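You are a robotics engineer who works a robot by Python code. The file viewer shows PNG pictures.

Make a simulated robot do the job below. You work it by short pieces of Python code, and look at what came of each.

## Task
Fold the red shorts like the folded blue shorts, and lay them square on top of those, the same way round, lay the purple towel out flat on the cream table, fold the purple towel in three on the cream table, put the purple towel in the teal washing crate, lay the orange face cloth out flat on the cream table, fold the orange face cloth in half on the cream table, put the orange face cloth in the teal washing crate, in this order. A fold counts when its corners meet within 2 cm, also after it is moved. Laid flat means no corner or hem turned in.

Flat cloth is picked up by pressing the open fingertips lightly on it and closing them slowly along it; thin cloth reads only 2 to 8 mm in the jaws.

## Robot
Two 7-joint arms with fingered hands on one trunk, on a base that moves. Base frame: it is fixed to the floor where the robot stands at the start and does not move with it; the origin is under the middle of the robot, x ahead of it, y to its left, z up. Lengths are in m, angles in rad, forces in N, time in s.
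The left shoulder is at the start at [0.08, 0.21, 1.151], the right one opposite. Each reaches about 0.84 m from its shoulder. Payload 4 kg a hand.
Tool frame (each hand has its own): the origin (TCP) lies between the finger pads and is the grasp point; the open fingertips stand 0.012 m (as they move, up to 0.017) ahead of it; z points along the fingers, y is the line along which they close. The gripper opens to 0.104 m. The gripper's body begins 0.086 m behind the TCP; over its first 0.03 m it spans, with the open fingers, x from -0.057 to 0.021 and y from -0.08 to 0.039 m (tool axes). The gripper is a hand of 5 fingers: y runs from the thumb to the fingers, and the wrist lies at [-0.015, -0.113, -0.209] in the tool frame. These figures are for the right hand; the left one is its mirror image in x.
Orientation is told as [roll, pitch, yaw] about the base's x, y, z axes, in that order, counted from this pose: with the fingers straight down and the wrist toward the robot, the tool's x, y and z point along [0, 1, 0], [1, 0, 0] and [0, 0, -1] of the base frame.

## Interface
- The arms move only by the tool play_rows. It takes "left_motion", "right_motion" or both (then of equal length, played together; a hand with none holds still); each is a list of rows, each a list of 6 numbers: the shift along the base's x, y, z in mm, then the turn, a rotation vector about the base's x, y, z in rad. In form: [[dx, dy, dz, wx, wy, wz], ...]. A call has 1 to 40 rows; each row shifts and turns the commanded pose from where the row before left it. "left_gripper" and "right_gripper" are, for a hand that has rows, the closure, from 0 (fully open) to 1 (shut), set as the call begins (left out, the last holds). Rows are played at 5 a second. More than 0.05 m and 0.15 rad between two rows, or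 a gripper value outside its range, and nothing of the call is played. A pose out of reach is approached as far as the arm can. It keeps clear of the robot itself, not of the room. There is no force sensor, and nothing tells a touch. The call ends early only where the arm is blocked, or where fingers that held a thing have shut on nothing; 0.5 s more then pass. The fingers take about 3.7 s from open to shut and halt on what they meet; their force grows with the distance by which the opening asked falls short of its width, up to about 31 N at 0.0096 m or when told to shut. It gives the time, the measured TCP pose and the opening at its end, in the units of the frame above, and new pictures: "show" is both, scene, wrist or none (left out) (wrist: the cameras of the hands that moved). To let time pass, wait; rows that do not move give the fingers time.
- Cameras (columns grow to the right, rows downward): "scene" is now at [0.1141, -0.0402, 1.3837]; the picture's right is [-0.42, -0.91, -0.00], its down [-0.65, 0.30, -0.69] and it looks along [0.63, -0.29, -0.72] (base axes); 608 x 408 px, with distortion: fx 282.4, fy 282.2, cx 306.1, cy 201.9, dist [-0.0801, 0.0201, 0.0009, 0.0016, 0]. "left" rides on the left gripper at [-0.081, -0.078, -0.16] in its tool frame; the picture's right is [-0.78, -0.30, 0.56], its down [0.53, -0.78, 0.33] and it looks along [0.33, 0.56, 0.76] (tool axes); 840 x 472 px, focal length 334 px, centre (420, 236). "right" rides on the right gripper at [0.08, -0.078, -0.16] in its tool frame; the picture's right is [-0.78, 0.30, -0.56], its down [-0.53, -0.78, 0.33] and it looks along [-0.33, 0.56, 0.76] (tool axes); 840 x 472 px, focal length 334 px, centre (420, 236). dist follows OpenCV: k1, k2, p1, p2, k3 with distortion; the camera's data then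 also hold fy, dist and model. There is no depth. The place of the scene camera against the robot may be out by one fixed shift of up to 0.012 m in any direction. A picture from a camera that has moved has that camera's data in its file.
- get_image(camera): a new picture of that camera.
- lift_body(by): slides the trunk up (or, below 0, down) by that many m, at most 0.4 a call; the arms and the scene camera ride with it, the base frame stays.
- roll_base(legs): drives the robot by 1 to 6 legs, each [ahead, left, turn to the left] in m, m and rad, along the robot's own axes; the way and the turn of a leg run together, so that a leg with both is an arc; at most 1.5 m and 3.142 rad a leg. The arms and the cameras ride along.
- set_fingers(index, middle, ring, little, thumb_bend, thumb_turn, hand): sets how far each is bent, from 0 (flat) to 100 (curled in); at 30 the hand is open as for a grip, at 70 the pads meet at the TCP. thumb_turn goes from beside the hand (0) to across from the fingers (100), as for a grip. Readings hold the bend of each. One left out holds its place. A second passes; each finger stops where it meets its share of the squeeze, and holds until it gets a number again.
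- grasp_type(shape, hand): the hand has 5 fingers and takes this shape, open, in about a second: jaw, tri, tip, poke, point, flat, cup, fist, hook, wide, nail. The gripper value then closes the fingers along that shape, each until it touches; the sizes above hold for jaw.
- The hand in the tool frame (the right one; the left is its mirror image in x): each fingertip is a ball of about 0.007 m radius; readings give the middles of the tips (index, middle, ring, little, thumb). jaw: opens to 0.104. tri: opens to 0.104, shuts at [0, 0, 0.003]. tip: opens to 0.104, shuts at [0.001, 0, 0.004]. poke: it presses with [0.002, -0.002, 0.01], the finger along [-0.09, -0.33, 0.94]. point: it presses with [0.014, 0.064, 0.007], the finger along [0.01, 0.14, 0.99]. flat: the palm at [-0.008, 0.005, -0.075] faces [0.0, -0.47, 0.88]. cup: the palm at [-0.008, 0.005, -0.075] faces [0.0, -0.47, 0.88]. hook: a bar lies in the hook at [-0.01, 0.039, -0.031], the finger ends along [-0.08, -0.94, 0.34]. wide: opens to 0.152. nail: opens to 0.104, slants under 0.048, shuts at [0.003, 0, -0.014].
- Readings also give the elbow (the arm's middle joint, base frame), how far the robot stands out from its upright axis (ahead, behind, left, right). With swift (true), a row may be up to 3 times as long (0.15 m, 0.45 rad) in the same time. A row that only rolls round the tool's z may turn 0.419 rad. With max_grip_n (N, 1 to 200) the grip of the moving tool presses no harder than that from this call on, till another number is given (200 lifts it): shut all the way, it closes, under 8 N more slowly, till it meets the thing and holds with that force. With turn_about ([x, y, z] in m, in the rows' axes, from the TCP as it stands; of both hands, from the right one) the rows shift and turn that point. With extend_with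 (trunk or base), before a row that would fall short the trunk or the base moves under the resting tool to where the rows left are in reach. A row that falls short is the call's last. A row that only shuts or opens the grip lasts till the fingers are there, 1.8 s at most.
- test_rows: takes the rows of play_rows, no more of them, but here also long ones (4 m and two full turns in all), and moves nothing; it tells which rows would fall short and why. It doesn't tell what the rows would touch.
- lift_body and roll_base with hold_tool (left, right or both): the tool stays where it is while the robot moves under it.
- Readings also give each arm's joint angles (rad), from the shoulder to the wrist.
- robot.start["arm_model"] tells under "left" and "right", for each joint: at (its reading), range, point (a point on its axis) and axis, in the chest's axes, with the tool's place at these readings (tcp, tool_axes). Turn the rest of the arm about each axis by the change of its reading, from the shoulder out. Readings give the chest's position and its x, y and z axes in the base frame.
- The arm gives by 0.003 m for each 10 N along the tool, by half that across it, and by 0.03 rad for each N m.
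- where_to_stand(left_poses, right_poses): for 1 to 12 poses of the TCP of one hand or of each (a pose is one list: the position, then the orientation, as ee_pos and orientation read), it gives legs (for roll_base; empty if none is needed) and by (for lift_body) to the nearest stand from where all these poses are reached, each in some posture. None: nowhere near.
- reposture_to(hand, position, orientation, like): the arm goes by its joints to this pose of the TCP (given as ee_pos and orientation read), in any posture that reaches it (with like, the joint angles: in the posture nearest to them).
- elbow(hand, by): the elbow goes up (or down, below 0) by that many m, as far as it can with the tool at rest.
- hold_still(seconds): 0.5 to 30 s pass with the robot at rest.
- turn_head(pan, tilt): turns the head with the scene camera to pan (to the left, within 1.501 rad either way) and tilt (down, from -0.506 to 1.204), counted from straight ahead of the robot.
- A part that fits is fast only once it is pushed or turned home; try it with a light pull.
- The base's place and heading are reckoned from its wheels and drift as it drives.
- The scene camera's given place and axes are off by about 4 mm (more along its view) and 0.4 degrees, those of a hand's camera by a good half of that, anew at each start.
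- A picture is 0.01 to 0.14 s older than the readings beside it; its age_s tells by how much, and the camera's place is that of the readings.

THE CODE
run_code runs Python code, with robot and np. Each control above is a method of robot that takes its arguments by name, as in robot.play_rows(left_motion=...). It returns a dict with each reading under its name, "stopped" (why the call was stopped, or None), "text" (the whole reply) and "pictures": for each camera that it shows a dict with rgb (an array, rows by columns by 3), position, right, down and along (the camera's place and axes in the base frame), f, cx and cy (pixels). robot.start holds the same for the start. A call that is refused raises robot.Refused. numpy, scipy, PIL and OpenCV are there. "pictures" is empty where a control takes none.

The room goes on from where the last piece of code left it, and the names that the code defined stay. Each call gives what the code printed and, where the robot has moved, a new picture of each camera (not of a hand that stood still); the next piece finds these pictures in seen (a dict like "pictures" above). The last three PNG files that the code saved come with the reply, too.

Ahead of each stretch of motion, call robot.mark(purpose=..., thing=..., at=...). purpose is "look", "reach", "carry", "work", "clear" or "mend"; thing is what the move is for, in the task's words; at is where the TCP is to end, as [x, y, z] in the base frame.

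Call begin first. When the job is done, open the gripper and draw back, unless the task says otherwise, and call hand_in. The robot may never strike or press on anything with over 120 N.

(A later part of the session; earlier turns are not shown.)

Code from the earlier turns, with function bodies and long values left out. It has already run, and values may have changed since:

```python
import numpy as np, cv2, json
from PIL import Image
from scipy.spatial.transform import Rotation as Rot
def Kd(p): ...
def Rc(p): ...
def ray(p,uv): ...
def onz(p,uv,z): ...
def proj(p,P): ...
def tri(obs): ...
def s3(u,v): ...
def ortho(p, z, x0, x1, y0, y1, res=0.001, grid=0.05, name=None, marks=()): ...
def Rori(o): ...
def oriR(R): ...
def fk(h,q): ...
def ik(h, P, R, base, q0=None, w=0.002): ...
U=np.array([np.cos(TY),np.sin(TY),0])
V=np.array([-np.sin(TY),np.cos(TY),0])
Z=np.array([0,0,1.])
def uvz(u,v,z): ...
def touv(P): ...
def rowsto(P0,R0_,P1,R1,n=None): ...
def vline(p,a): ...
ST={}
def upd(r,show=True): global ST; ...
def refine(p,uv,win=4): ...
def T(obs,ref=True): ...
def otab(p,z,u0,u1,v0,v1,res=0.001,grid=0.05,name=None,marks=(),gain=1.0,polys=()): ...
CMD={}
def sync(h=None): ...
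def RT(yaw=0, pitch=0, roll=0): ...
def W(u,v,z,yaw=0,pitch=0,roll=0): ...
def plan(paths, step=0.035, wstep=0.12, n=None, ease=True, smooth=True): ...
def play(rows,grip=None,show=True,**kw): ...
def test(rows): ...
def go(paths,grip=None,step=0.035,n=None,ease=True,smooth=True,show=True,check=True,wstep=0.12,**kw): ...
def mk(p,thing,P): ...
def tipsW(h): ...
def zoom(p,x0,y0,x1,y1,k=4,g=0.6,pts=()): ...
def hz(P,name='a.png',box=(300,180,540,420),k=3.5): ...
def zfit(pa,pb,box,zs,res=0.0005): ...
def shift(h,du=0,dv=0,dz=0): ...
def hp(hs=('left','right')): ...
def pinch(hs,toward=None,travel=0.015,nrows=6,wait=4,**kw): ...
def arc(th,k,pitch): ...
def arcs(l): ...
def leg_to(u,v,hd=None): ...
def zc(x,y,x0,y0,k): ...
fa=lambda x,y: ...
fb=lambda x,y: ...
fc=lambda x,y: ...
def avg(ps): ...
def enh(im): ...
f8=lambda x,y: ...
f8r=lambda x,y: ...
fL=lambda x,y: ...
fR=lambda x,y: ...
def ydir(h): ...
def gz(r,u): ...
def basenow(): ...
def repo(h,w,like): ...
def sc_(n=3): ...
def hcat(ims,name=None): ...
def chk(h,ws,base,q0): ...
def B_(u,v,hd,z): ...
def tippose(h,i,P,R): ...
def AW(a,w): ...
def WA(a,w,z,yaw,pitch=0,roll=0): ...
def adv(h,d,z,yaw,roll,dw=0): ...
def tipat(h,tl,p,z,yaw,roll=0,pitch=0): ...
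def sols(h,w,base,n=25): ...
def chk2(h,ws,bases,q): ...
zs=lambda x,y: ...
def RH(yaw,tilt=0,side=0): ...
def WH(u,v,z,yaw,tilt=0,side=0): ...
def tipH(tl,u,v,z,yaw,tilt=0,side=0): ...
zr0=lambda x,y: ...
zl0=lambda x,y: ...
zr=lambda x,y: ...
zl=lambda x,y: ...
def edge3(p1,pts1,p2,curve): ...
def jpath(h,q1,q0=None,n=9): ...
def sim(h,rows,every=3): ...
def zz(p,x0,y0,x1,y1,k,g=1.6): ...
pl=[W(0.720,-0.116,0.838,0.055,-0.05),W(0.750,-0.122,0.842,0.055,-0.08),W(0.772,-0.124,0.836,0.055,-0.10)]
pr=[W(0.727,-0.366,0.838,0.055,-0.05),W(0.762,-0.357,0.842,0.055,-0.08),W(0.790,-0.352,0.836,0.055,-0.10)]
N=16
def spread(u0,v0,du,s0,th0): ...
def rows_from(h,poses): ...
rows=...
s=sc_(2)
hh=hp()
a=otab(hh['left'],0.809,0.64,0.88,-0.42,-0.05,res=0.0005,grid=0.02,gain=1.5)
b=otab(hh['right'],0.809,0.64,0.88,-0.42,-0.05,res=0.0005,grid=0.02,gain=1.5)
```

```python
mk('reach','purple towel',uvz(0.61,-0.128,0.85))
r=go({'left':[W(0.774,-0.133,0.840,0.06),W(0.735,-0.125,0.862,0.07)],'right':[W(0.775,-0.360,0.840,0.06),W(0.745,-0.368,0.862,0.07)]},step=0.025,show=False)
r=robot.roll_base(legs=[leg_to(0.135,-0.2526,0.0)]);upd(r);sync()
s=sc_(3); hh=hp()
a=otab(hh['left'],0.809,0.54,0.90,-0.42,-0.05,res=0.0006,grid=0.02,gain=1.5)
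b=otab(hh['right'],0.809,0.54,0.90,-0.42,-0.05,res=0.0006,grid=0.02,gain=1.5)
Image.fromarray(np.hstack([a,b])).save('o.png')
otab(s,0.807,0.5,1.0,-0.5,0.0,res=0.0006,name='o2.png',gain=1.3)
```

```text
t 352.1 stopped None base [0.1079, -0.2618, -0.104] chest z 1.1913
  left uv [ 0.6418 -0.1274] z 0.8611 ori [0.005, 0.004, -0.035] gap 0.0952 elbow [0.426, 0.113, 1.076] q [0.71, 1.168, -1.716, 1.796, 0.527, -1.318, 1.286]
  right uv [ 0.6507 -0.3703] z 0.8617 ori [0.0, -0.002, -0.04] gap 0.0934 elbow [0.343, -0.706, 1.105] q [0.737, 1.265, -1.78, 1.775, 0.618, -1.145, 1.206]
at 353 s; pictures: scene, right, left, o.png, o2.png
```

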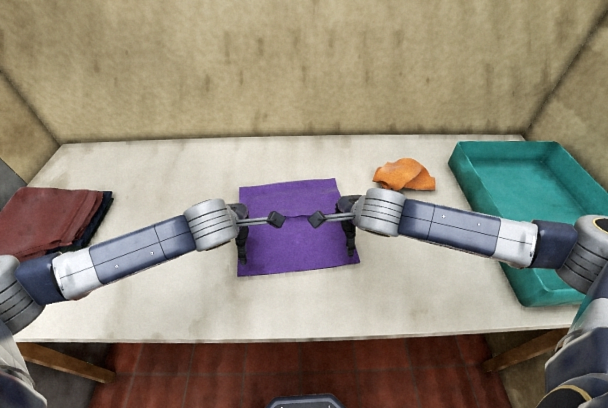

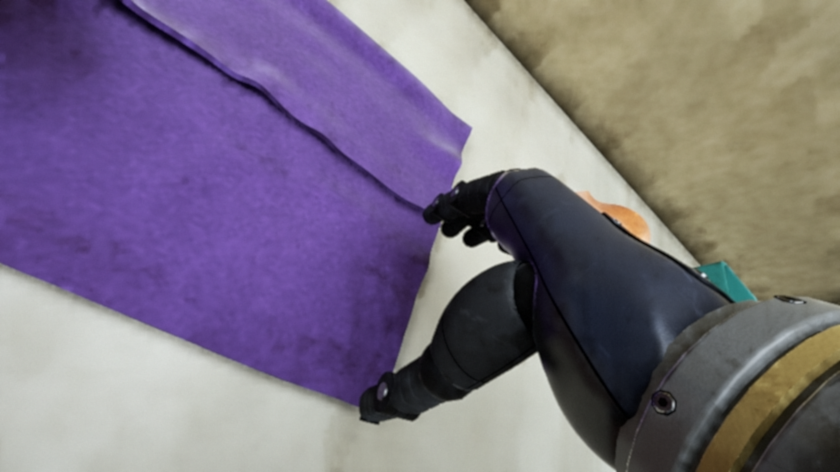

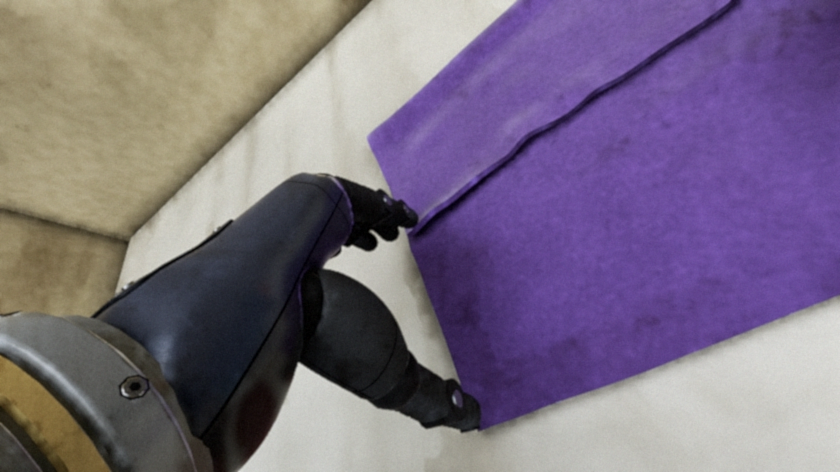

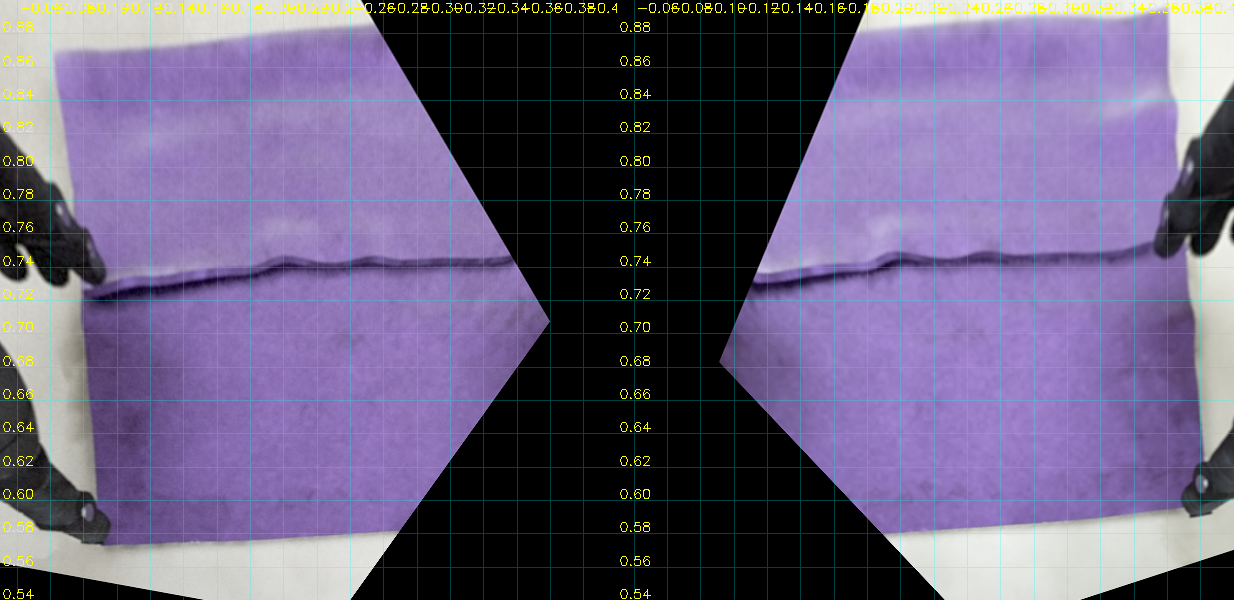

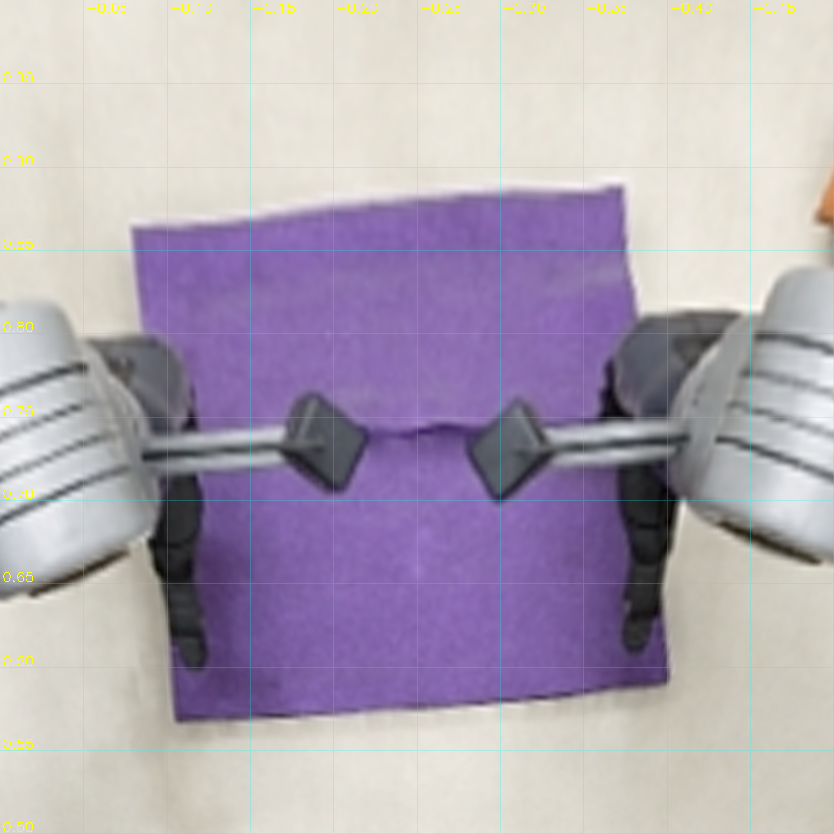

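```python
def pmask(rgb):
    f=rgb.astype(float);return (f[...,2]-f[...,1])/(f.sum(2)+30)
def edge_pts(p,z,starts,d,L=0.03,maskf=None,res=0.0003):
    out=[]
    m=(maskf or pmask)(p['rgb']).astype(np.float32)
    for s0 in starts:
        t=np.arange(-L,L,res);Q=np.array(s0)[None]+t[:,None]*np.array(d)[None]
        P=Q[:,:1]*U+Q[:,1:]*V+Z*z
        uv=proj(p,P).astype(np.float32)
        val=cv2.remap(m,uv[:,0][None],uv[:,1][None],cv2.INTER_LINEAR)[0]
        lo,hi=np.median(val[:15]),np.median(val[-15:]);th=(lo+hi)/2
        i=np.argmax((val-th)*np.sign(hi-lo)>0)
        out.append(Q[i].round(4).tolist())
    return out
print('near L',edge_pts(hh['left'],0.803,[(0.575,v) for v in(-0.125,-0.15,-0.2,-0.25)],(1,0),0.015))
print('near R',edge_pts(hh['right'],0.803,[(0.588,v) for v in(-0.25,-0.3,-0.35,-0.38)],(1,0),0.015))
print('near S',edge_pts(s,0.803,[(0.58,v) for v in(-0.125,-0.15,-0.2,-0.25,-0.3,-0.35,-0.38)],(1,0),0.025))
print('side L',edge_pts(hh['left'],0.803,[(u,-0.10) for u in(0.63,0.65,0.68,0.70)],(0,-1),0.012))
print('side R',edge_pts(hh['right'],0.803,[(u,-0.397) for u in(0.64,0.66,0.68,0.70)],(0,1),0.012))
print('fold L',edge_pts(hh['left'],0.809,[(0.87,v) for v in(-0.095,-0.12,-0.15,-0.2)],(-1,0),0.025))
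print('fold R',edge_pts(hh['right'],0.809,[(0.885,v) for v in(-0.25,-0.3,-0.34,-0.365)],(-1,0),0.025))
```

```text
near L [[0.5738, -0.125], [0.5753, -0.15], [0.5765, -0.2], [0.5798, -0.25]]
near R [[0.5835, -0.25], [0.5871, -0.3], [0.5919, -0.35], [0.5955, -0.38]]
near S [[0.5709, -0.125], [0.5724, -0.15], [0.5745, -0.2], [0.5781, -0.25], [0.5814, -0.3], [0.5865, -0.35], [0.5913, -0.38]]
side L [[0.63, -0.1039], [0.65, -0.1018], [0.68, -0.0991], [0.7, -0.0976]]
side R [[0.64, -0.4033], [0.66, -0.4012], [0.68, -0.3994], [0.7, -0.3985]]
fold L [[0.8686, -0.095], [0.8686, -0.12], [0.871, -0.15], [0.8773, -0.2]]
fold R [[0.8839, -0.25], [0.8884, -0.3], [0.8881, -0.34], [0.8902, -0.365]]
at 353 s; pictures: none, as the robot has not moved
```

```python
mk('reach','purple towel',uvz(0.611,-0.1265,0.813))
r=go({'left':[W(0.613,-0.1258,0.832,0.085,0.03),W(0.6105,-0.1258,0.824,0.085,0.03)],'right':[W(0.634,-0.380,0.832,0.085,0.03),W(0.632,-0.380,0.824,0.085,0.03)]},grip={'left':0.57,'right':0.57},n=10,show=False)
print(ST['left_finger_gap'],ST['right_finger_gap'])
r=go({'left':[W(0.6105,-0.1258,0.8125,0.085,0.03)],'right':[W(0.632,-0.380,0.8125,0.085,0.03)]},n=3)
for h in('left','right'): print(h,[ (touv(t).round(4).tolist(),round(t[2],4)) for t in tipsW(h)])
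hh=hp()
Image.fromarray(np.hstack([zz(hh['left'],350,200,550,430,3),zz(hh['right'],290,200,490,430,3)])).save('z.png')
```

```text
0.0444 0.0448
t 357.2 stopped None base [0.108, -0.2618, -0.104] chest z 1.1916
  left uv [ 0.6104 -0.1264] z 0.8146 ori [-0.002, -0.03, -0.024] gap 0.0444 elbow [0.401, 0.12, 1.047] q [0.791, 1.047, -1.883, 1.84, 0.309, -1.272, 1.398]
  right uv [ 0.6313 -0.3793] z 0.8146 ori [-0.003, -0.033, -0.023] gap 0.0451 elbow [0.319, -0.711, 1.078] q [0.817, 1.159, -1.918, 1.785, 0.417, -1.056, 1.265]
  err left [-0.2 -0.6  2.1] [ 0.001 -0.    -0.004] bend [53.0, 53.0, 53.0, 53.0, 52.0, 100.0] tips [[-0.006, 0.0296, 0.0041], [0.0109, 0.0297, 0.0042], [0.0261, 0.0304, -0.001], [0.042, 0.0318, -0.0124], [-0.0002, -0.03, 0.003]]
  err right [-0.6  0.7  2.1] [-0.001 -0.003 -0.003] bend [53.0, 53.0, 53.0, 53.0, 52.0, 100.0] tips [[0.0064, 0.0289, 0.0044], [-0.0112, 0.0293, 0.0034], [-0.0273, 0.0297, -0.0002], [-0.0422, 0.0321, -0.0118], [-0.0001, -0.0298, 0.0032]]
left [([0.6405, -0.13], np.float64(0.8114)), ([0.6392, -0.1132], np.float64(0.8113)), ([0.6386, -0.0979], np.float64(0.8165)), ([0.6383, -0.082], np.float64(0.8279)), ([0.5806, -0.129], np.float64(0.8107))]
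right [([0.6597, -0.3706], np.float64(0.8111)), ([0.6615, -0.3881], np.float64(0.8122)), ([0.6631, -0.4041], np.float64(0.8159)), ([0.6664, -0.4187], np.float64(0.8276)), ([0.6018, -0.3819], np.float64(0.8104))]
at 357 s; pictures: scene, right, left, z.png
```

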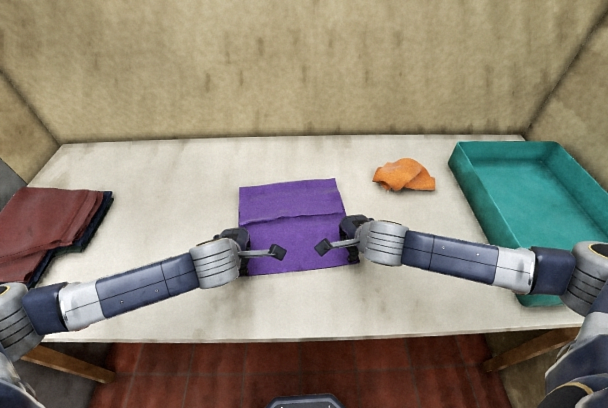

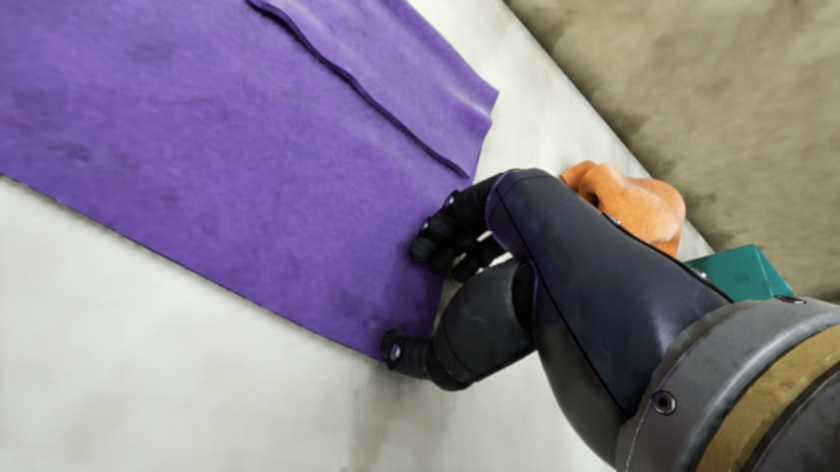

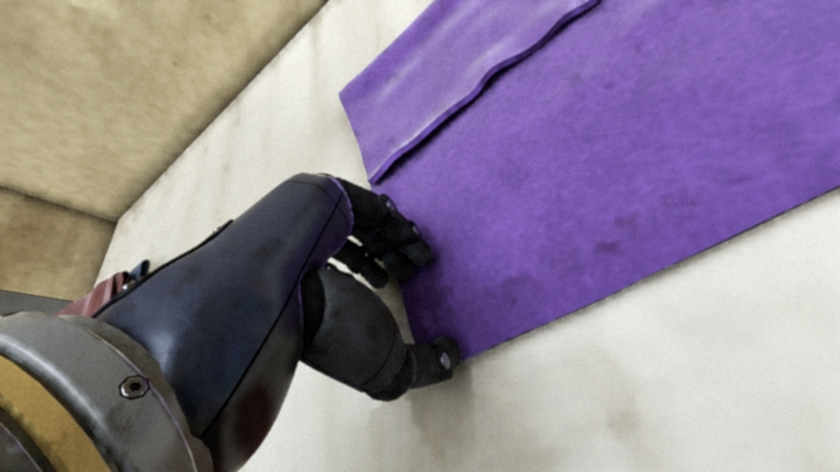

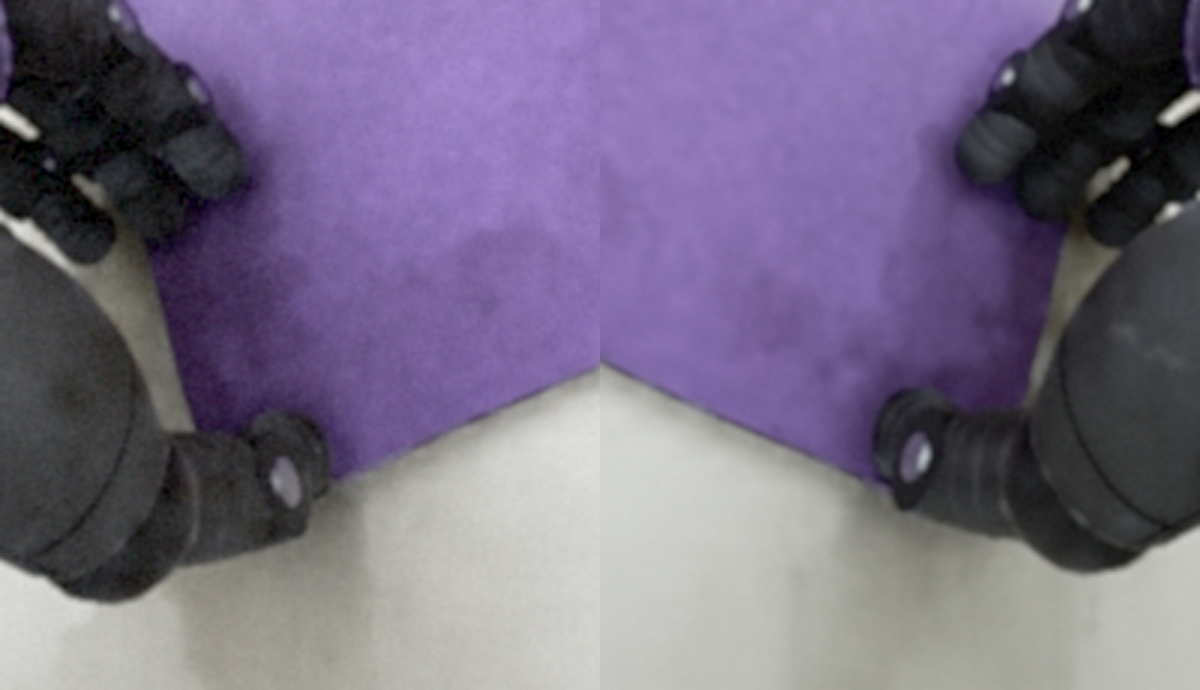

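```python
r=pinch(['left','right'],'fingers',0.014,6,3)
hh=hp()
Image.fromarray(np.hstack([zz(hh['left'],350,200,550,430,3),zz(hh['right'],290,200,490,430,3)])).save('z.png')
for h in('left','right'): print(h,[ (touv(t).round(4).tolist(),round(t[2],4)) for t in tipsW(h)])
```

```text
t 359.4 stopped None base [0.108, -0.2618, -0.104] chest z 1.1915
  left uv [ 0.6253 -0.1249] z 0.8155 ori [-0.004, -0.037, -0.016] gap 0.0 elbow [0.405, 0.116, 1.048] q [0.77, 1.052, -1.852, 1.794, 0.325, -1.253, 1.381]
  right uv [ 0.6455 -0.3782] z 0.8152 ori [-0.003, -0.033, -0.023] gap 0.0 elbow [0.326, -0.707, 1.079] q [0.787, 1.164, -1.892, 1.735, 0.447, -1.037, 1.239]
  err left [ 0.8 -0.4  3. ] [-0.002 -0.007  0.004] bend [68.0, 70.0, 72.0, 72.0, 70.0, 100.0] tips [[-0.0077, 0.005, 0.006], [0.0111, 0.0042, 0.0047], [0.0278, -0.0004, 0.0016], [0.0418, 0.0015, -0.0118], [0.001, -0.0162, 0.004]]
  err right [-0.4  0.6  2.7] [-0.001 -0.003 -0.003] bend [70.0, 70.0, 72.0, 72.0, 70.0, 100.0] tips [[0.0055, 0.0036, 0.0035], [-0.0121, 0.0044, 0.0056], [-0.0275, 0.0002, -0.0005], [-0.0433, 0.001, -0.0134], [0.0006, -0.0125, 0.0044]]
left [([0.6312, -0.1322], np.float64(0.8097)), ([0.6287, -0.1135], np.float64(0.8109)), ([0.6225, -0.0973], np.float64(0.8138)), ([0.6227, -0.0832], np.float64(0.8272)), ([0.6093, -0.1254], np.float64(0.8109))]
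right [([0.6487, -0.3725], np.float64(0.8118)), ([0.6511, -0.3899], np.float64(0.8098)), ([0.6479, -0.4056], np.float64(0.8158)), ([0.6496, -0.4213], np.float64(0.8288)), ([0.6331, -0.3787], np.float64(0.8104))]
at 359 s; pictures: scene, right, left, z.png
```

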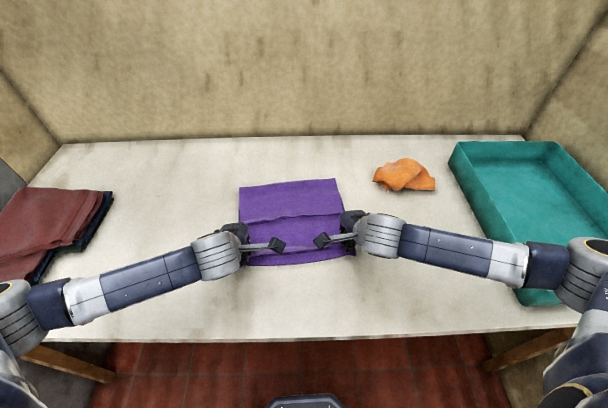

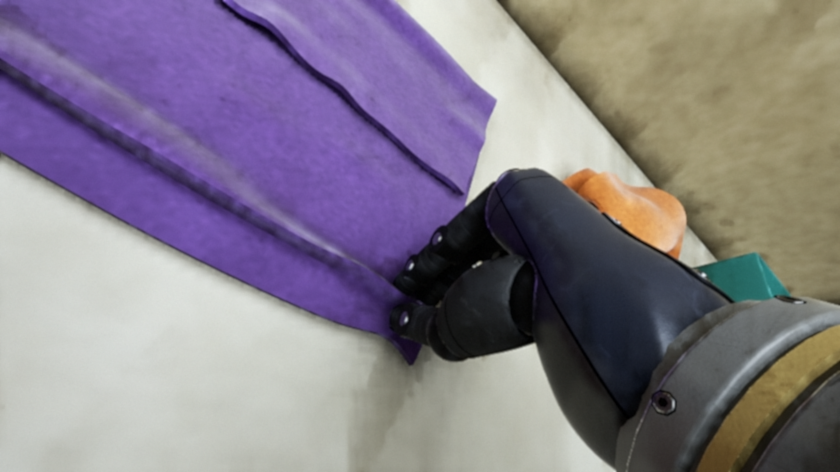

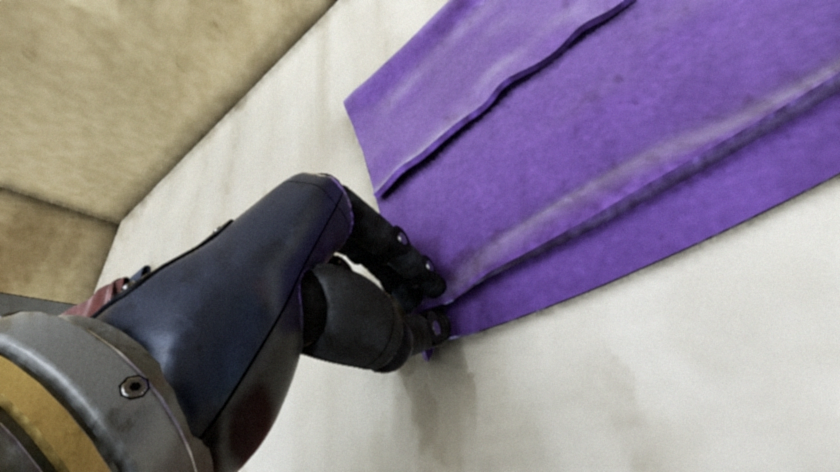

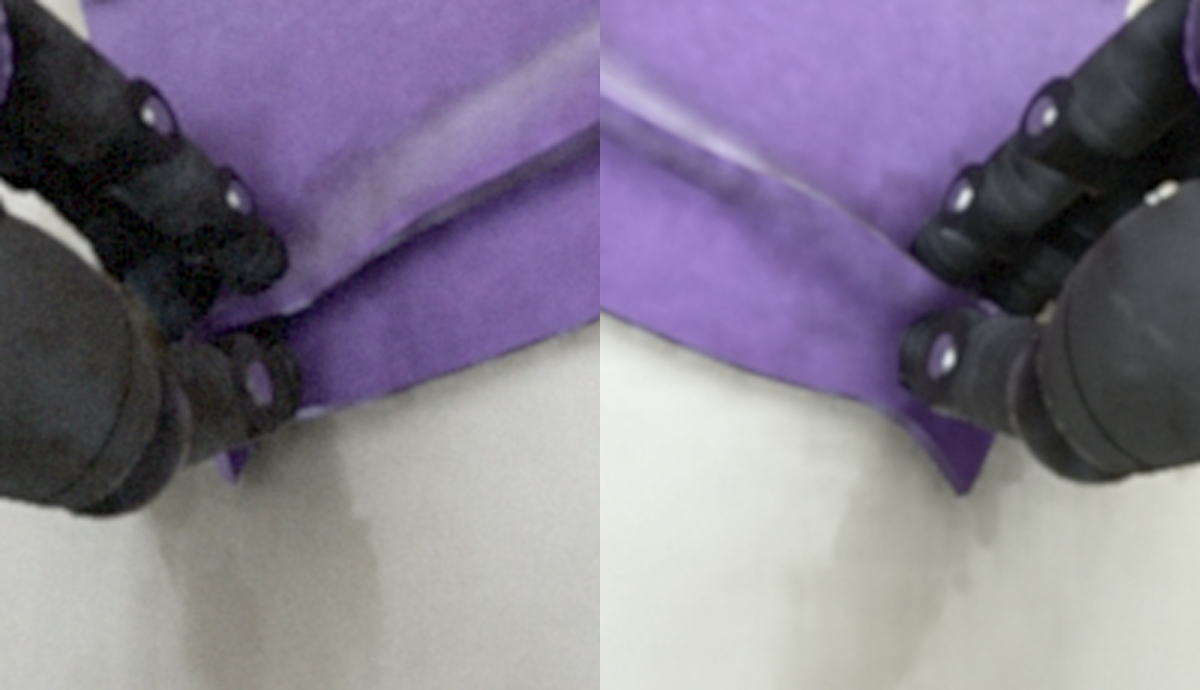

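```python
mk('work','purple towel',uvz(0.785,-0.112,0.842))
pl=[W(0.640,-0.1237,0.846,0.085,0.02),W(0.678,-0.1205,0.874,0.085),W(0.716,-0.1175,0.893,0.085),W(0.752,-0.1145,0.872,0.085),W(0.783,-0.112,0.842,0.085)]
pr=[W(0.661,-0.3772,0.846,0.085,0.02),W(0.700,-0.374,0.874,0.085),W(0.740,-0.371,0.893,0.085),W(0.777,-0.368,0.872,0.085),W(0.809,-0.365,0.842,0.085)]
r=go({'left':pl[:2],'right':pr[:2]},step=0.016,show=False)
hh=hp()
Image.fromarray(np.hstack([zz(hh['left'],320,150,580,430,2),zz(hh['right'],260,150,520,430,2)])).save('z.png')
print(ST['left_fingertips'],ST['right_fingertips'])
```

```text
[[-0.0069, 0.0037, 0.0057], [0.0084, 0.0037, 0.0041], [0.0278, -0.0004, 0.0016], [0.0418, 0.0015, -0.0118], [-0.0012, -0.0083, 0.0028]] [[0.0071, 0.0042, 0.0052], [-0.0133, 0.0015, 0.0041], [-0.0273, -0.0017, 0.0003], [-0.0433, 0.001, -0.0134], [0.0008, -0.0095, 0.0032]]
at 361 s; pictures: scene, right, left, z.png
```

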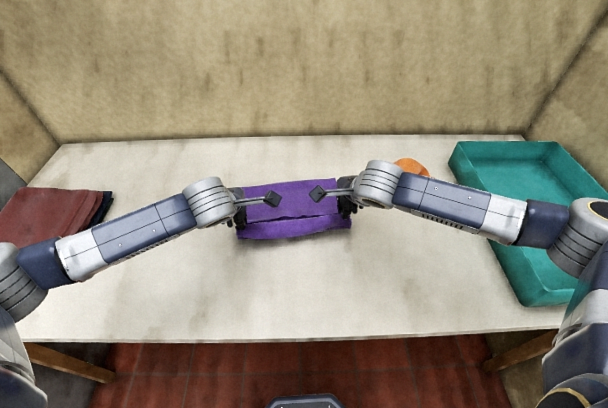

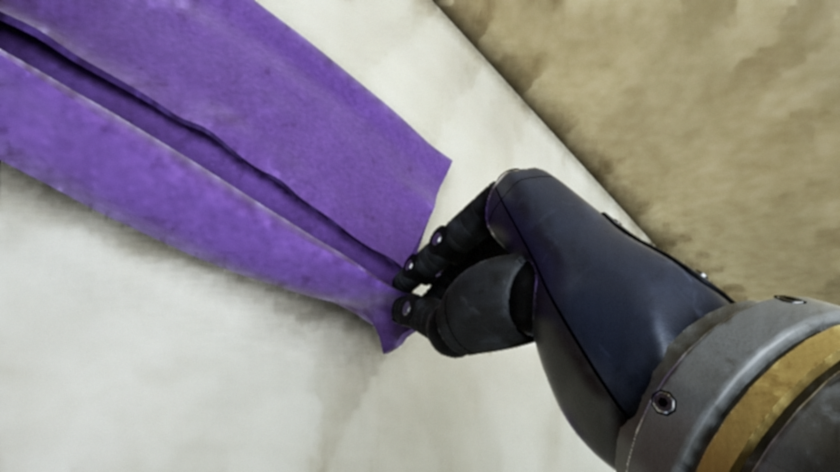

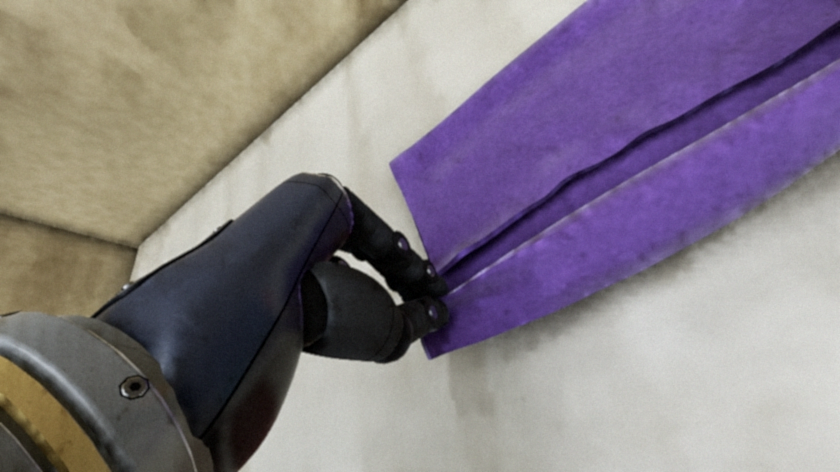

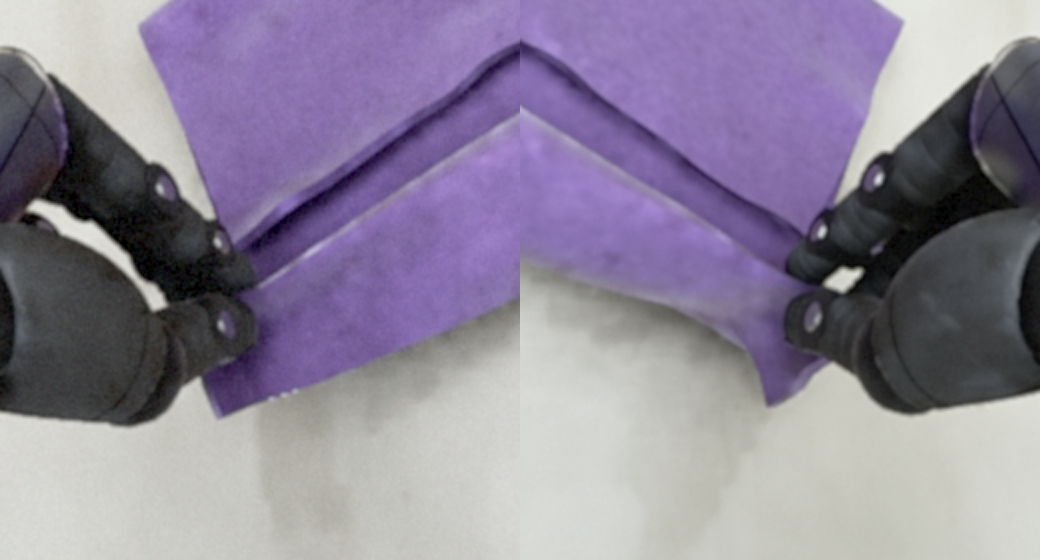

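```python
pl=[W(0.716,-0.1175,0.897,0.085),W(0.755,-0.1145,0.878,0.085),W(0.789,-0.1115,0.846,0.085)]
pr=[W(0.740,-0.371,0.897,0.085),W(0.780,-0.368,0.878,0.085),W(0.815,-0.365,0.846,0.085)]
r=go({'left':pl,'right':pr},step=0.016,show=False)
s=sc_(3); hh=hp()
a=otab(hh['left'],0.810,0.66,0.92,-0.42,-0.05,res=0.0005,grid=0.02,gain=1.5)
b=otab(hh['right'],0.810,0.66,0.92,-0.42,-0.05,res=0.0005,grid=0.02,gain=1.5)
Image.fromarray(np.vstack([a,b])).save('o.png')
otab(s,0.809,0.6,1.0,-0.5,0.0,res=0.0006,name='o2.png',gain=1.3)
print('crest S',edge_pts(s,0.809,[(0.725,v) for v in(-0.11,-0.15,-0.2,-0.25,-0.3,-0.35,-0.38)],(1,0),0.04))
```

```text
crest S [[0.7138, -0.11], [0.7177, -0.15], [0.7186, -0.2], [0.7219, -0.25], [0.7267, -0.3], [0.7315, -0.35], [0.7321, -0.38]]
at 364 s; pictures: scene, right, left, o.png, o2.png
```

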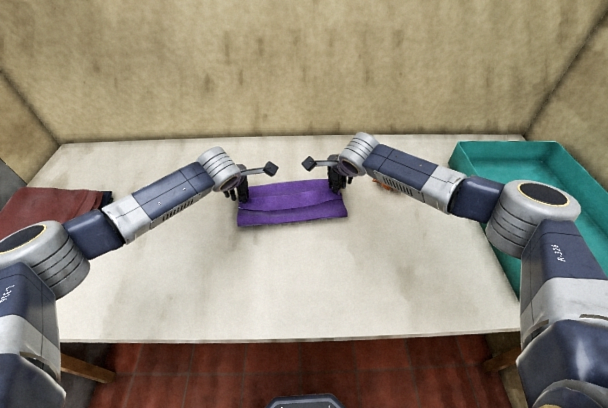

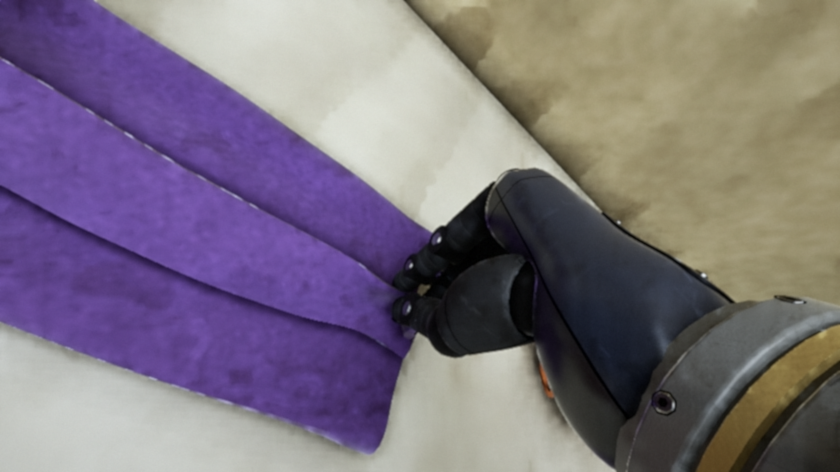

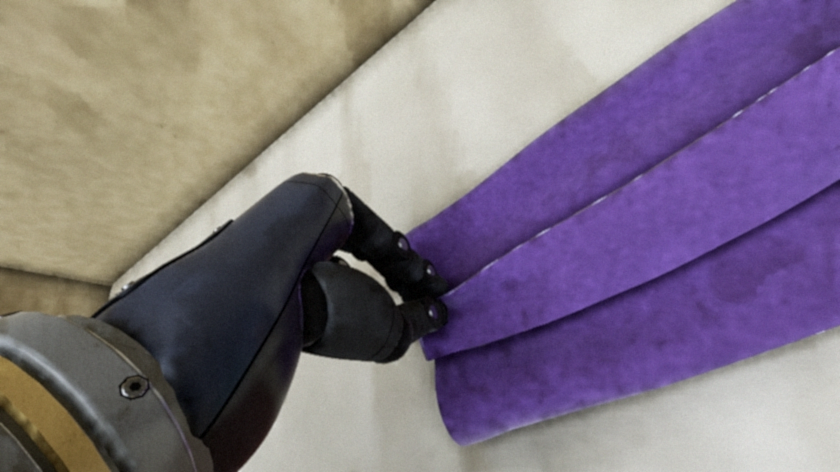

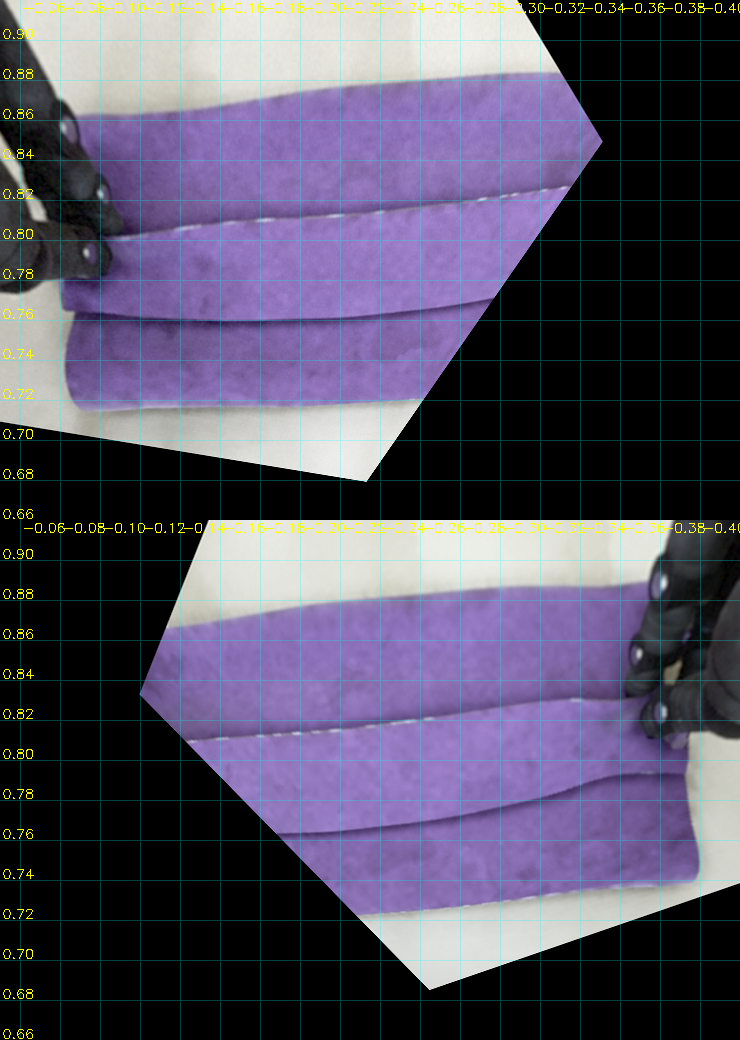

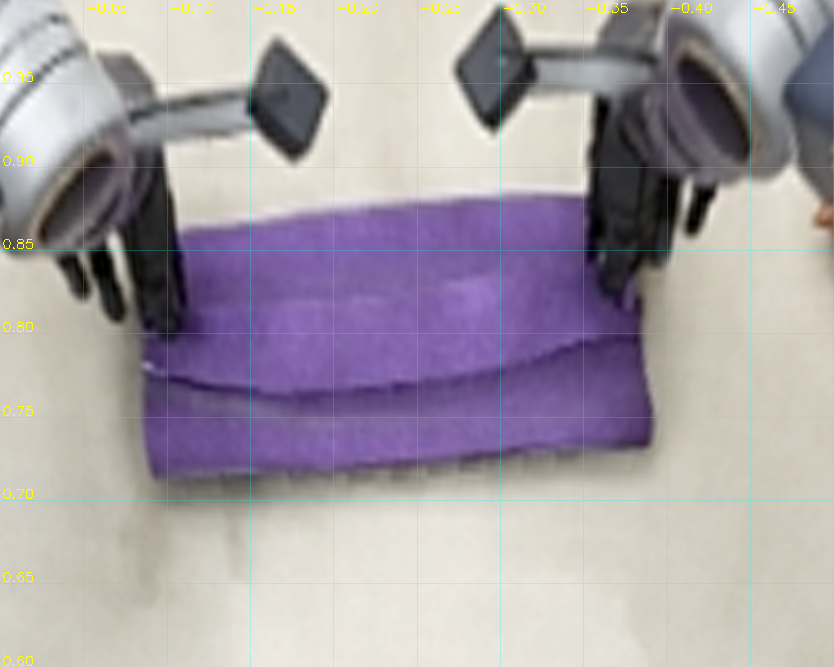

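```python
mk('work','purple towel',uvz(0.796,-0.111,0.830))
r=go({'left':[W(0.796,-0.111,0.831,0.085)],'right':[W(0.824,-0.365,0.831,0.085)]},n=4,show=False)
r=play({h:[[0]*6]*3+[[0,0,5,0,0,0],[0,0,8,0,0,0]] for h in('left','right')},{'left':0.8,'right':0.8},show=False)
mk('work','purple towel',uvz(0.757,-0.128,0.842))
r=go({'left':[W(0.785,-0.115,0.851,0.085,0.03),W(0.757,-0.128,0.845,0.085,0.08)],'right':[W(0.812,-0.364,0.851,0.085,0.03),W(0.782,-0.358,0.845,0.085,0.08)]},n=5)
s=sc_(3); hh=hp()
a=otab(hh['left'],0.814,0.66,0.92,-0.42,-0.05,res=0.0005,grid=0.02,gain=1.5)
b=otab(hh['right'],0.814,0.66,0.92,-0.42,-0.05,res=0.0005,grid=0.02,gain=1.5)
Image.fromarray(np.vstack([a,b])).save('o.png')
otab(s,0.812,0.6,1.0,-0.5,0.0,res=0.0006,name='o2.png',gain=1.3)
for h in('left','right'): print(h,[ (touv(t).round(4).tolist(),round(t[2],4)) for t in tipsW(h)])
```

```text
t 369.0 stopped None base [0.108, -0.2618, -0.104] chest z 1.1909
  left uv [ 0.7565 -0.1278] z 0.8455 ori [-0.009, -0.082, -0.016] gap 0.0203 elbow [0.454, 0.071, 1.077] q [0.529, 1.176, -1.625, 1.368, 0.525, -1.072, 1.182]
  right uv [ 0.7808 -0.3576] z 0.8452 ori [-0.011, -0.079, -0.023] gap 0.0213 elbow [0.396, -0.654, 1.107] q [0.478, 1.276, -1.707, 1.248, 0.702, -0.88, 1.023]
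  err left [-0.5  0.2  0.5] [-0.002 -0.002  0.004] bend [61.0, 61.0, 62.0, 62.0, 62.0, 100.0] tips [[-0.0061, 0.0182, 0.0047], [0.0102, 0.0187, 0.0044], [0.0282, 0.0176, -0.0009], [0.0437, 0.0202, -0.0121], [-0.0005, -0.0191, 0.0026]]
  err right [-1.2  0.5  0.2] [-0.004  0.001 -0.004] bend [62.0, 61.0, 62.0, 62.0, 61.0, 100.0] tips [[0.0054, 0.0178, 0.0042], [-0.0113, 0.0175, 0.004], [-0.0286, 0.0175, 0.0005], [-0.0426, 0.0199, -0.0122], [0.0001, -0.0191, 0.0027]]
left [([0.7755, -0.1323], np.float64(0.8424)), ([0.7745, -0.116], np.float64(0.8426)), ([0.7714, -0.0982], np.float64(0.8476)), ([0.7717, -0.0825], np.float64(0.8588)), ([0.7378, -0.13], np.float64(0.8413))]
right [([0.7984, -0.3508], np.float64(0.8424)), ([0.7994, -0.3675], np.float64(0.8427)), ([0.8005, -0.3847], np.float64(0.8464)), ([0.803, -0.3984], np.float64(0.8594)), ([0.762, -0.3591], np.float64(0.841))]
at 369 s; pictures: scene, right, left, o.png, o2.png
```

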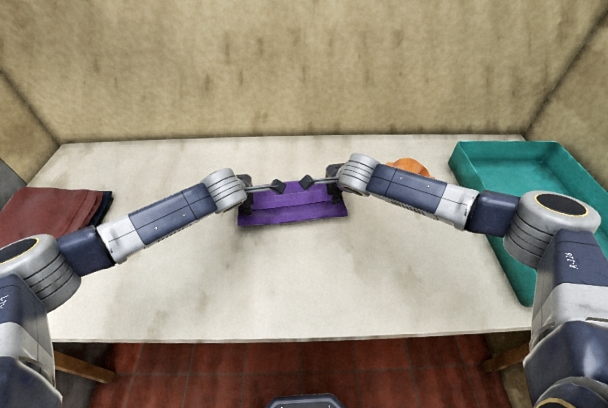

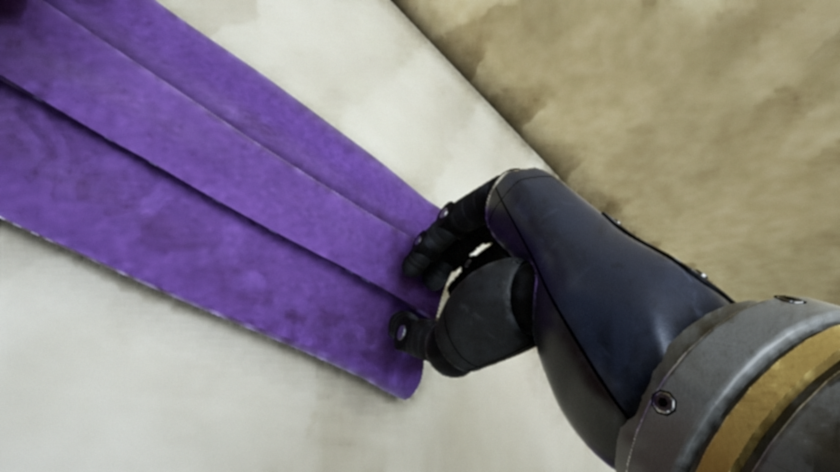

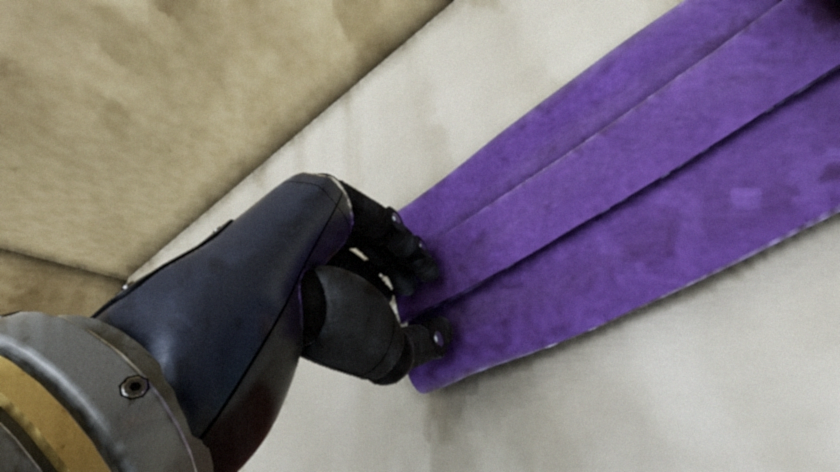

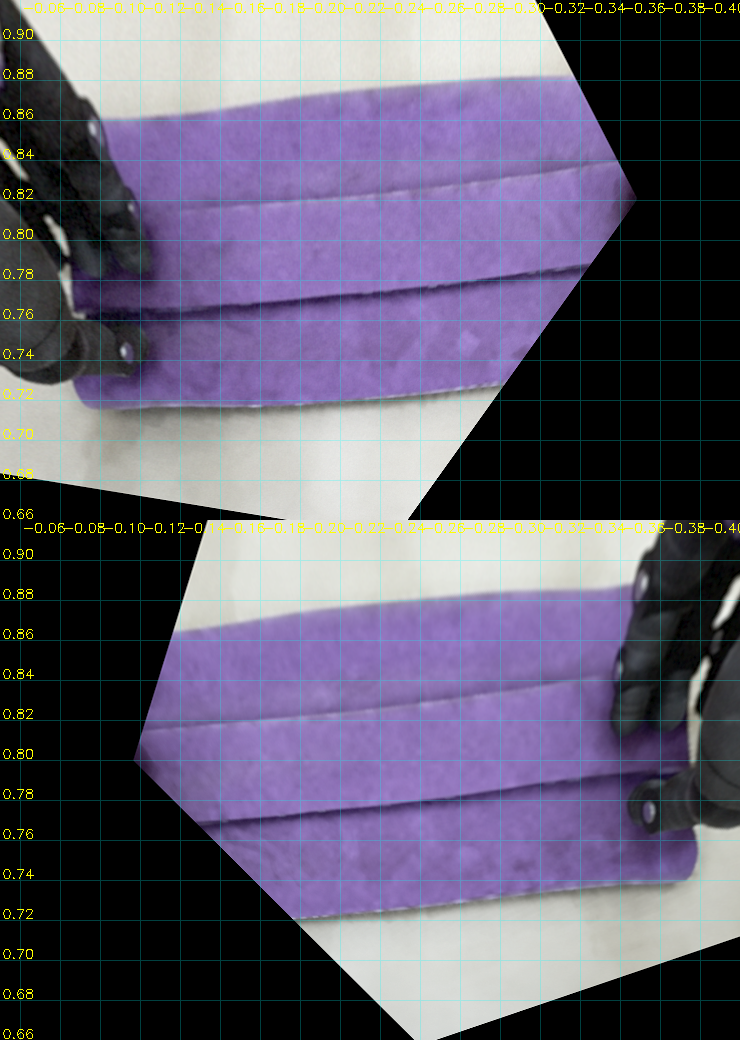

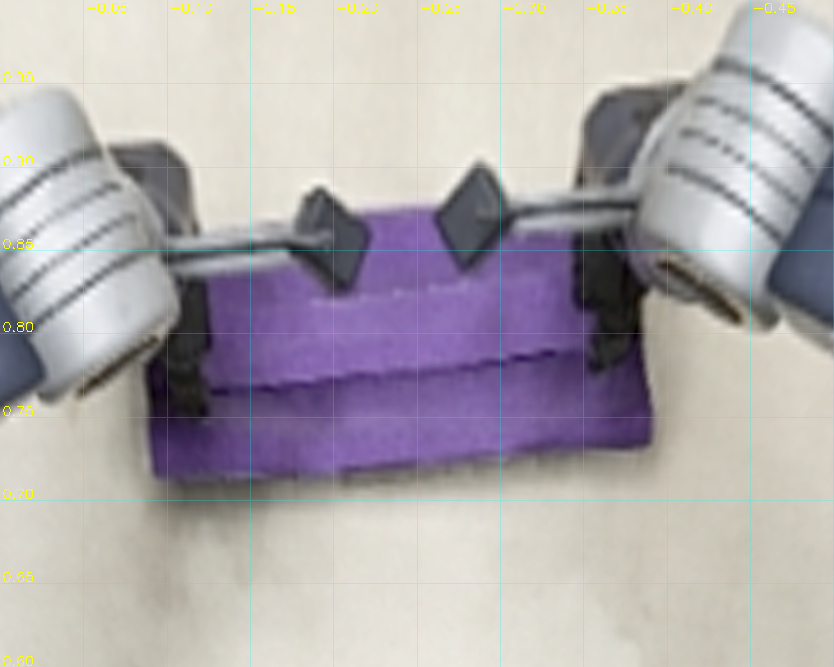

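```python
mk('work','purple towel',uvz(0.79,-0.125,0.822))
r=go({'left':[W(0.7505,-0.128,0.833,0.085,0.16),W(0.7505,-0.128,0.8222,0.085,0.18)],'right':[W(0.7815,-0.359,0.833,0.085,0.16),W(0.7815,-0.359,0.8222,0.085,0.18)]},n=4,show=False)
for h in('left','right'): print(h,[ (touv(t).round(3).tolist(),round(t[2],4)) for t in tipsW(h)])
def spread2(u0,v0,s0,N=15,k=0.95):
    out=[]
    for i in range(1,N+1):
        s_=min(0.119,s0+0.104/3.7*0.2*i); f=(s_-s0)/(0.119-s0)
        th=(0.0067+0.0008*f)/s_; du=k*(s_-s0)/2
        out.append(W(u0+du,v0+du*0.085,0.8222-0.001*f,0.085,th))
    return out
rows={'left':rows_from('left',spread2(0.7505,-0.128,0.037)),'right':rows_from('right',spread2(0.7815,-0.359,0.037))}
r=play(rows,{'left':0.0,'right':0.0})
s=sc_(2); hh=hp()
for h in('left','right'): print(h,[ (touv(t).round(3).tolist(),round(t[2],4)) for t in tipsW(h)])
a=otab(hh['left'],0.814,0.68,0.94,-0.42,-0.05,res=0.0005,grid=0.02,gain=1.5)
b=otab(hh['right'],0.814,0.68,0.94,-0.42,-0.05,res=0.0005,grid=0.02,gain=1.5)
Image.fromarray(np.vstack([a,b])).save('o.png')
```

```text
left [([0.769, -0.132], np.float64(0.823)), ([0.768, -0.116], np.float64(0.8231)), ([0.765, -0.098], np.float64(0.8278)), ([0.764, -0.083], np.float64(0.8391)), ([0.733, -0.13], np.float64(0.8185))]
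right [([0.798, -0.352], np.float64(0.823)), ([0.799, -0.368], np.float64(0.8235)), ([0.799, -0.386], np.float64(0.8272)), ([0.801, -0.399], np.float64(0.8403)), ([0.762, -0.36], np.float64(0.8183))]
t 373.7 stopped None base [0.108, -0.2618, -0.104] chest z 1.1921
  left uv [ 0.7891 -0.1256] z 0.8217 ori [-0.007, -0.061, -0.018] gap 0.092 elbow [0.465, 0.048, 1.077] q [0.438, 1.175, -1.618, 1.154, 0.588, -0.955, 1.112]
  right uv [ 0.8188 -0.3558] z 0.822 ori [-0.007, -0.059, -0.024] gap 0.0945 elbow [0.414, -0.623, 1.102] q [0.353, 1.257, -1.691, 0.981, 0.812, -0.768, 0.894]
  err left [-0.4 -0.9  0.5] [-0.002  0.002  0.002] bend [30.0, 30.0, 30.0, 33.0, 38.0, 97.0] tips [[-0.0062, 0.0588, 0.0033], [0.0111, 0.0597, 0.0038], [0.028, 0.0602, 0.0], [0.0414, 0.0539, -0.0169], [0.0, -0.0567, 0.0015]]
  err right [-1.7  0.   0.8] [-0.002  0.004 -0.004] bend [30.0, 30.0, 31.0, 31.0, 38.0, 97.0] tips [[0.0064, 0.0587, 0.0031], [-0.0109, 0.0587, 0.0048], [-0.0277, 0.0585, 0.0001], [-0.0433, 0.0576, -0.0192], [0.0009, -0.0568, 0.0015]]
left [([0.848, -0.127], np.float64(0.822)), ([0.848, -0.109], np.float64(0.8215)), ([0.846, -0.092], np.float64(0.8252)), ([0.838, -0.08], np.float64(0.8416)), ([0.733, -0.13], np.float64(0.8167))]
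right [([0.877, -0.345], np.float64(0.8223)), ([0.878, -0.362], np.float64(0.8207)), ([0.879, -0.379], np.float64(0.8255)), ([0.878, -0.394], np.float64(0.8449)), ([0.762, -0.36], np.float64(0.8171))]
at 374 s; pictures: scene, right, left, o.png
```

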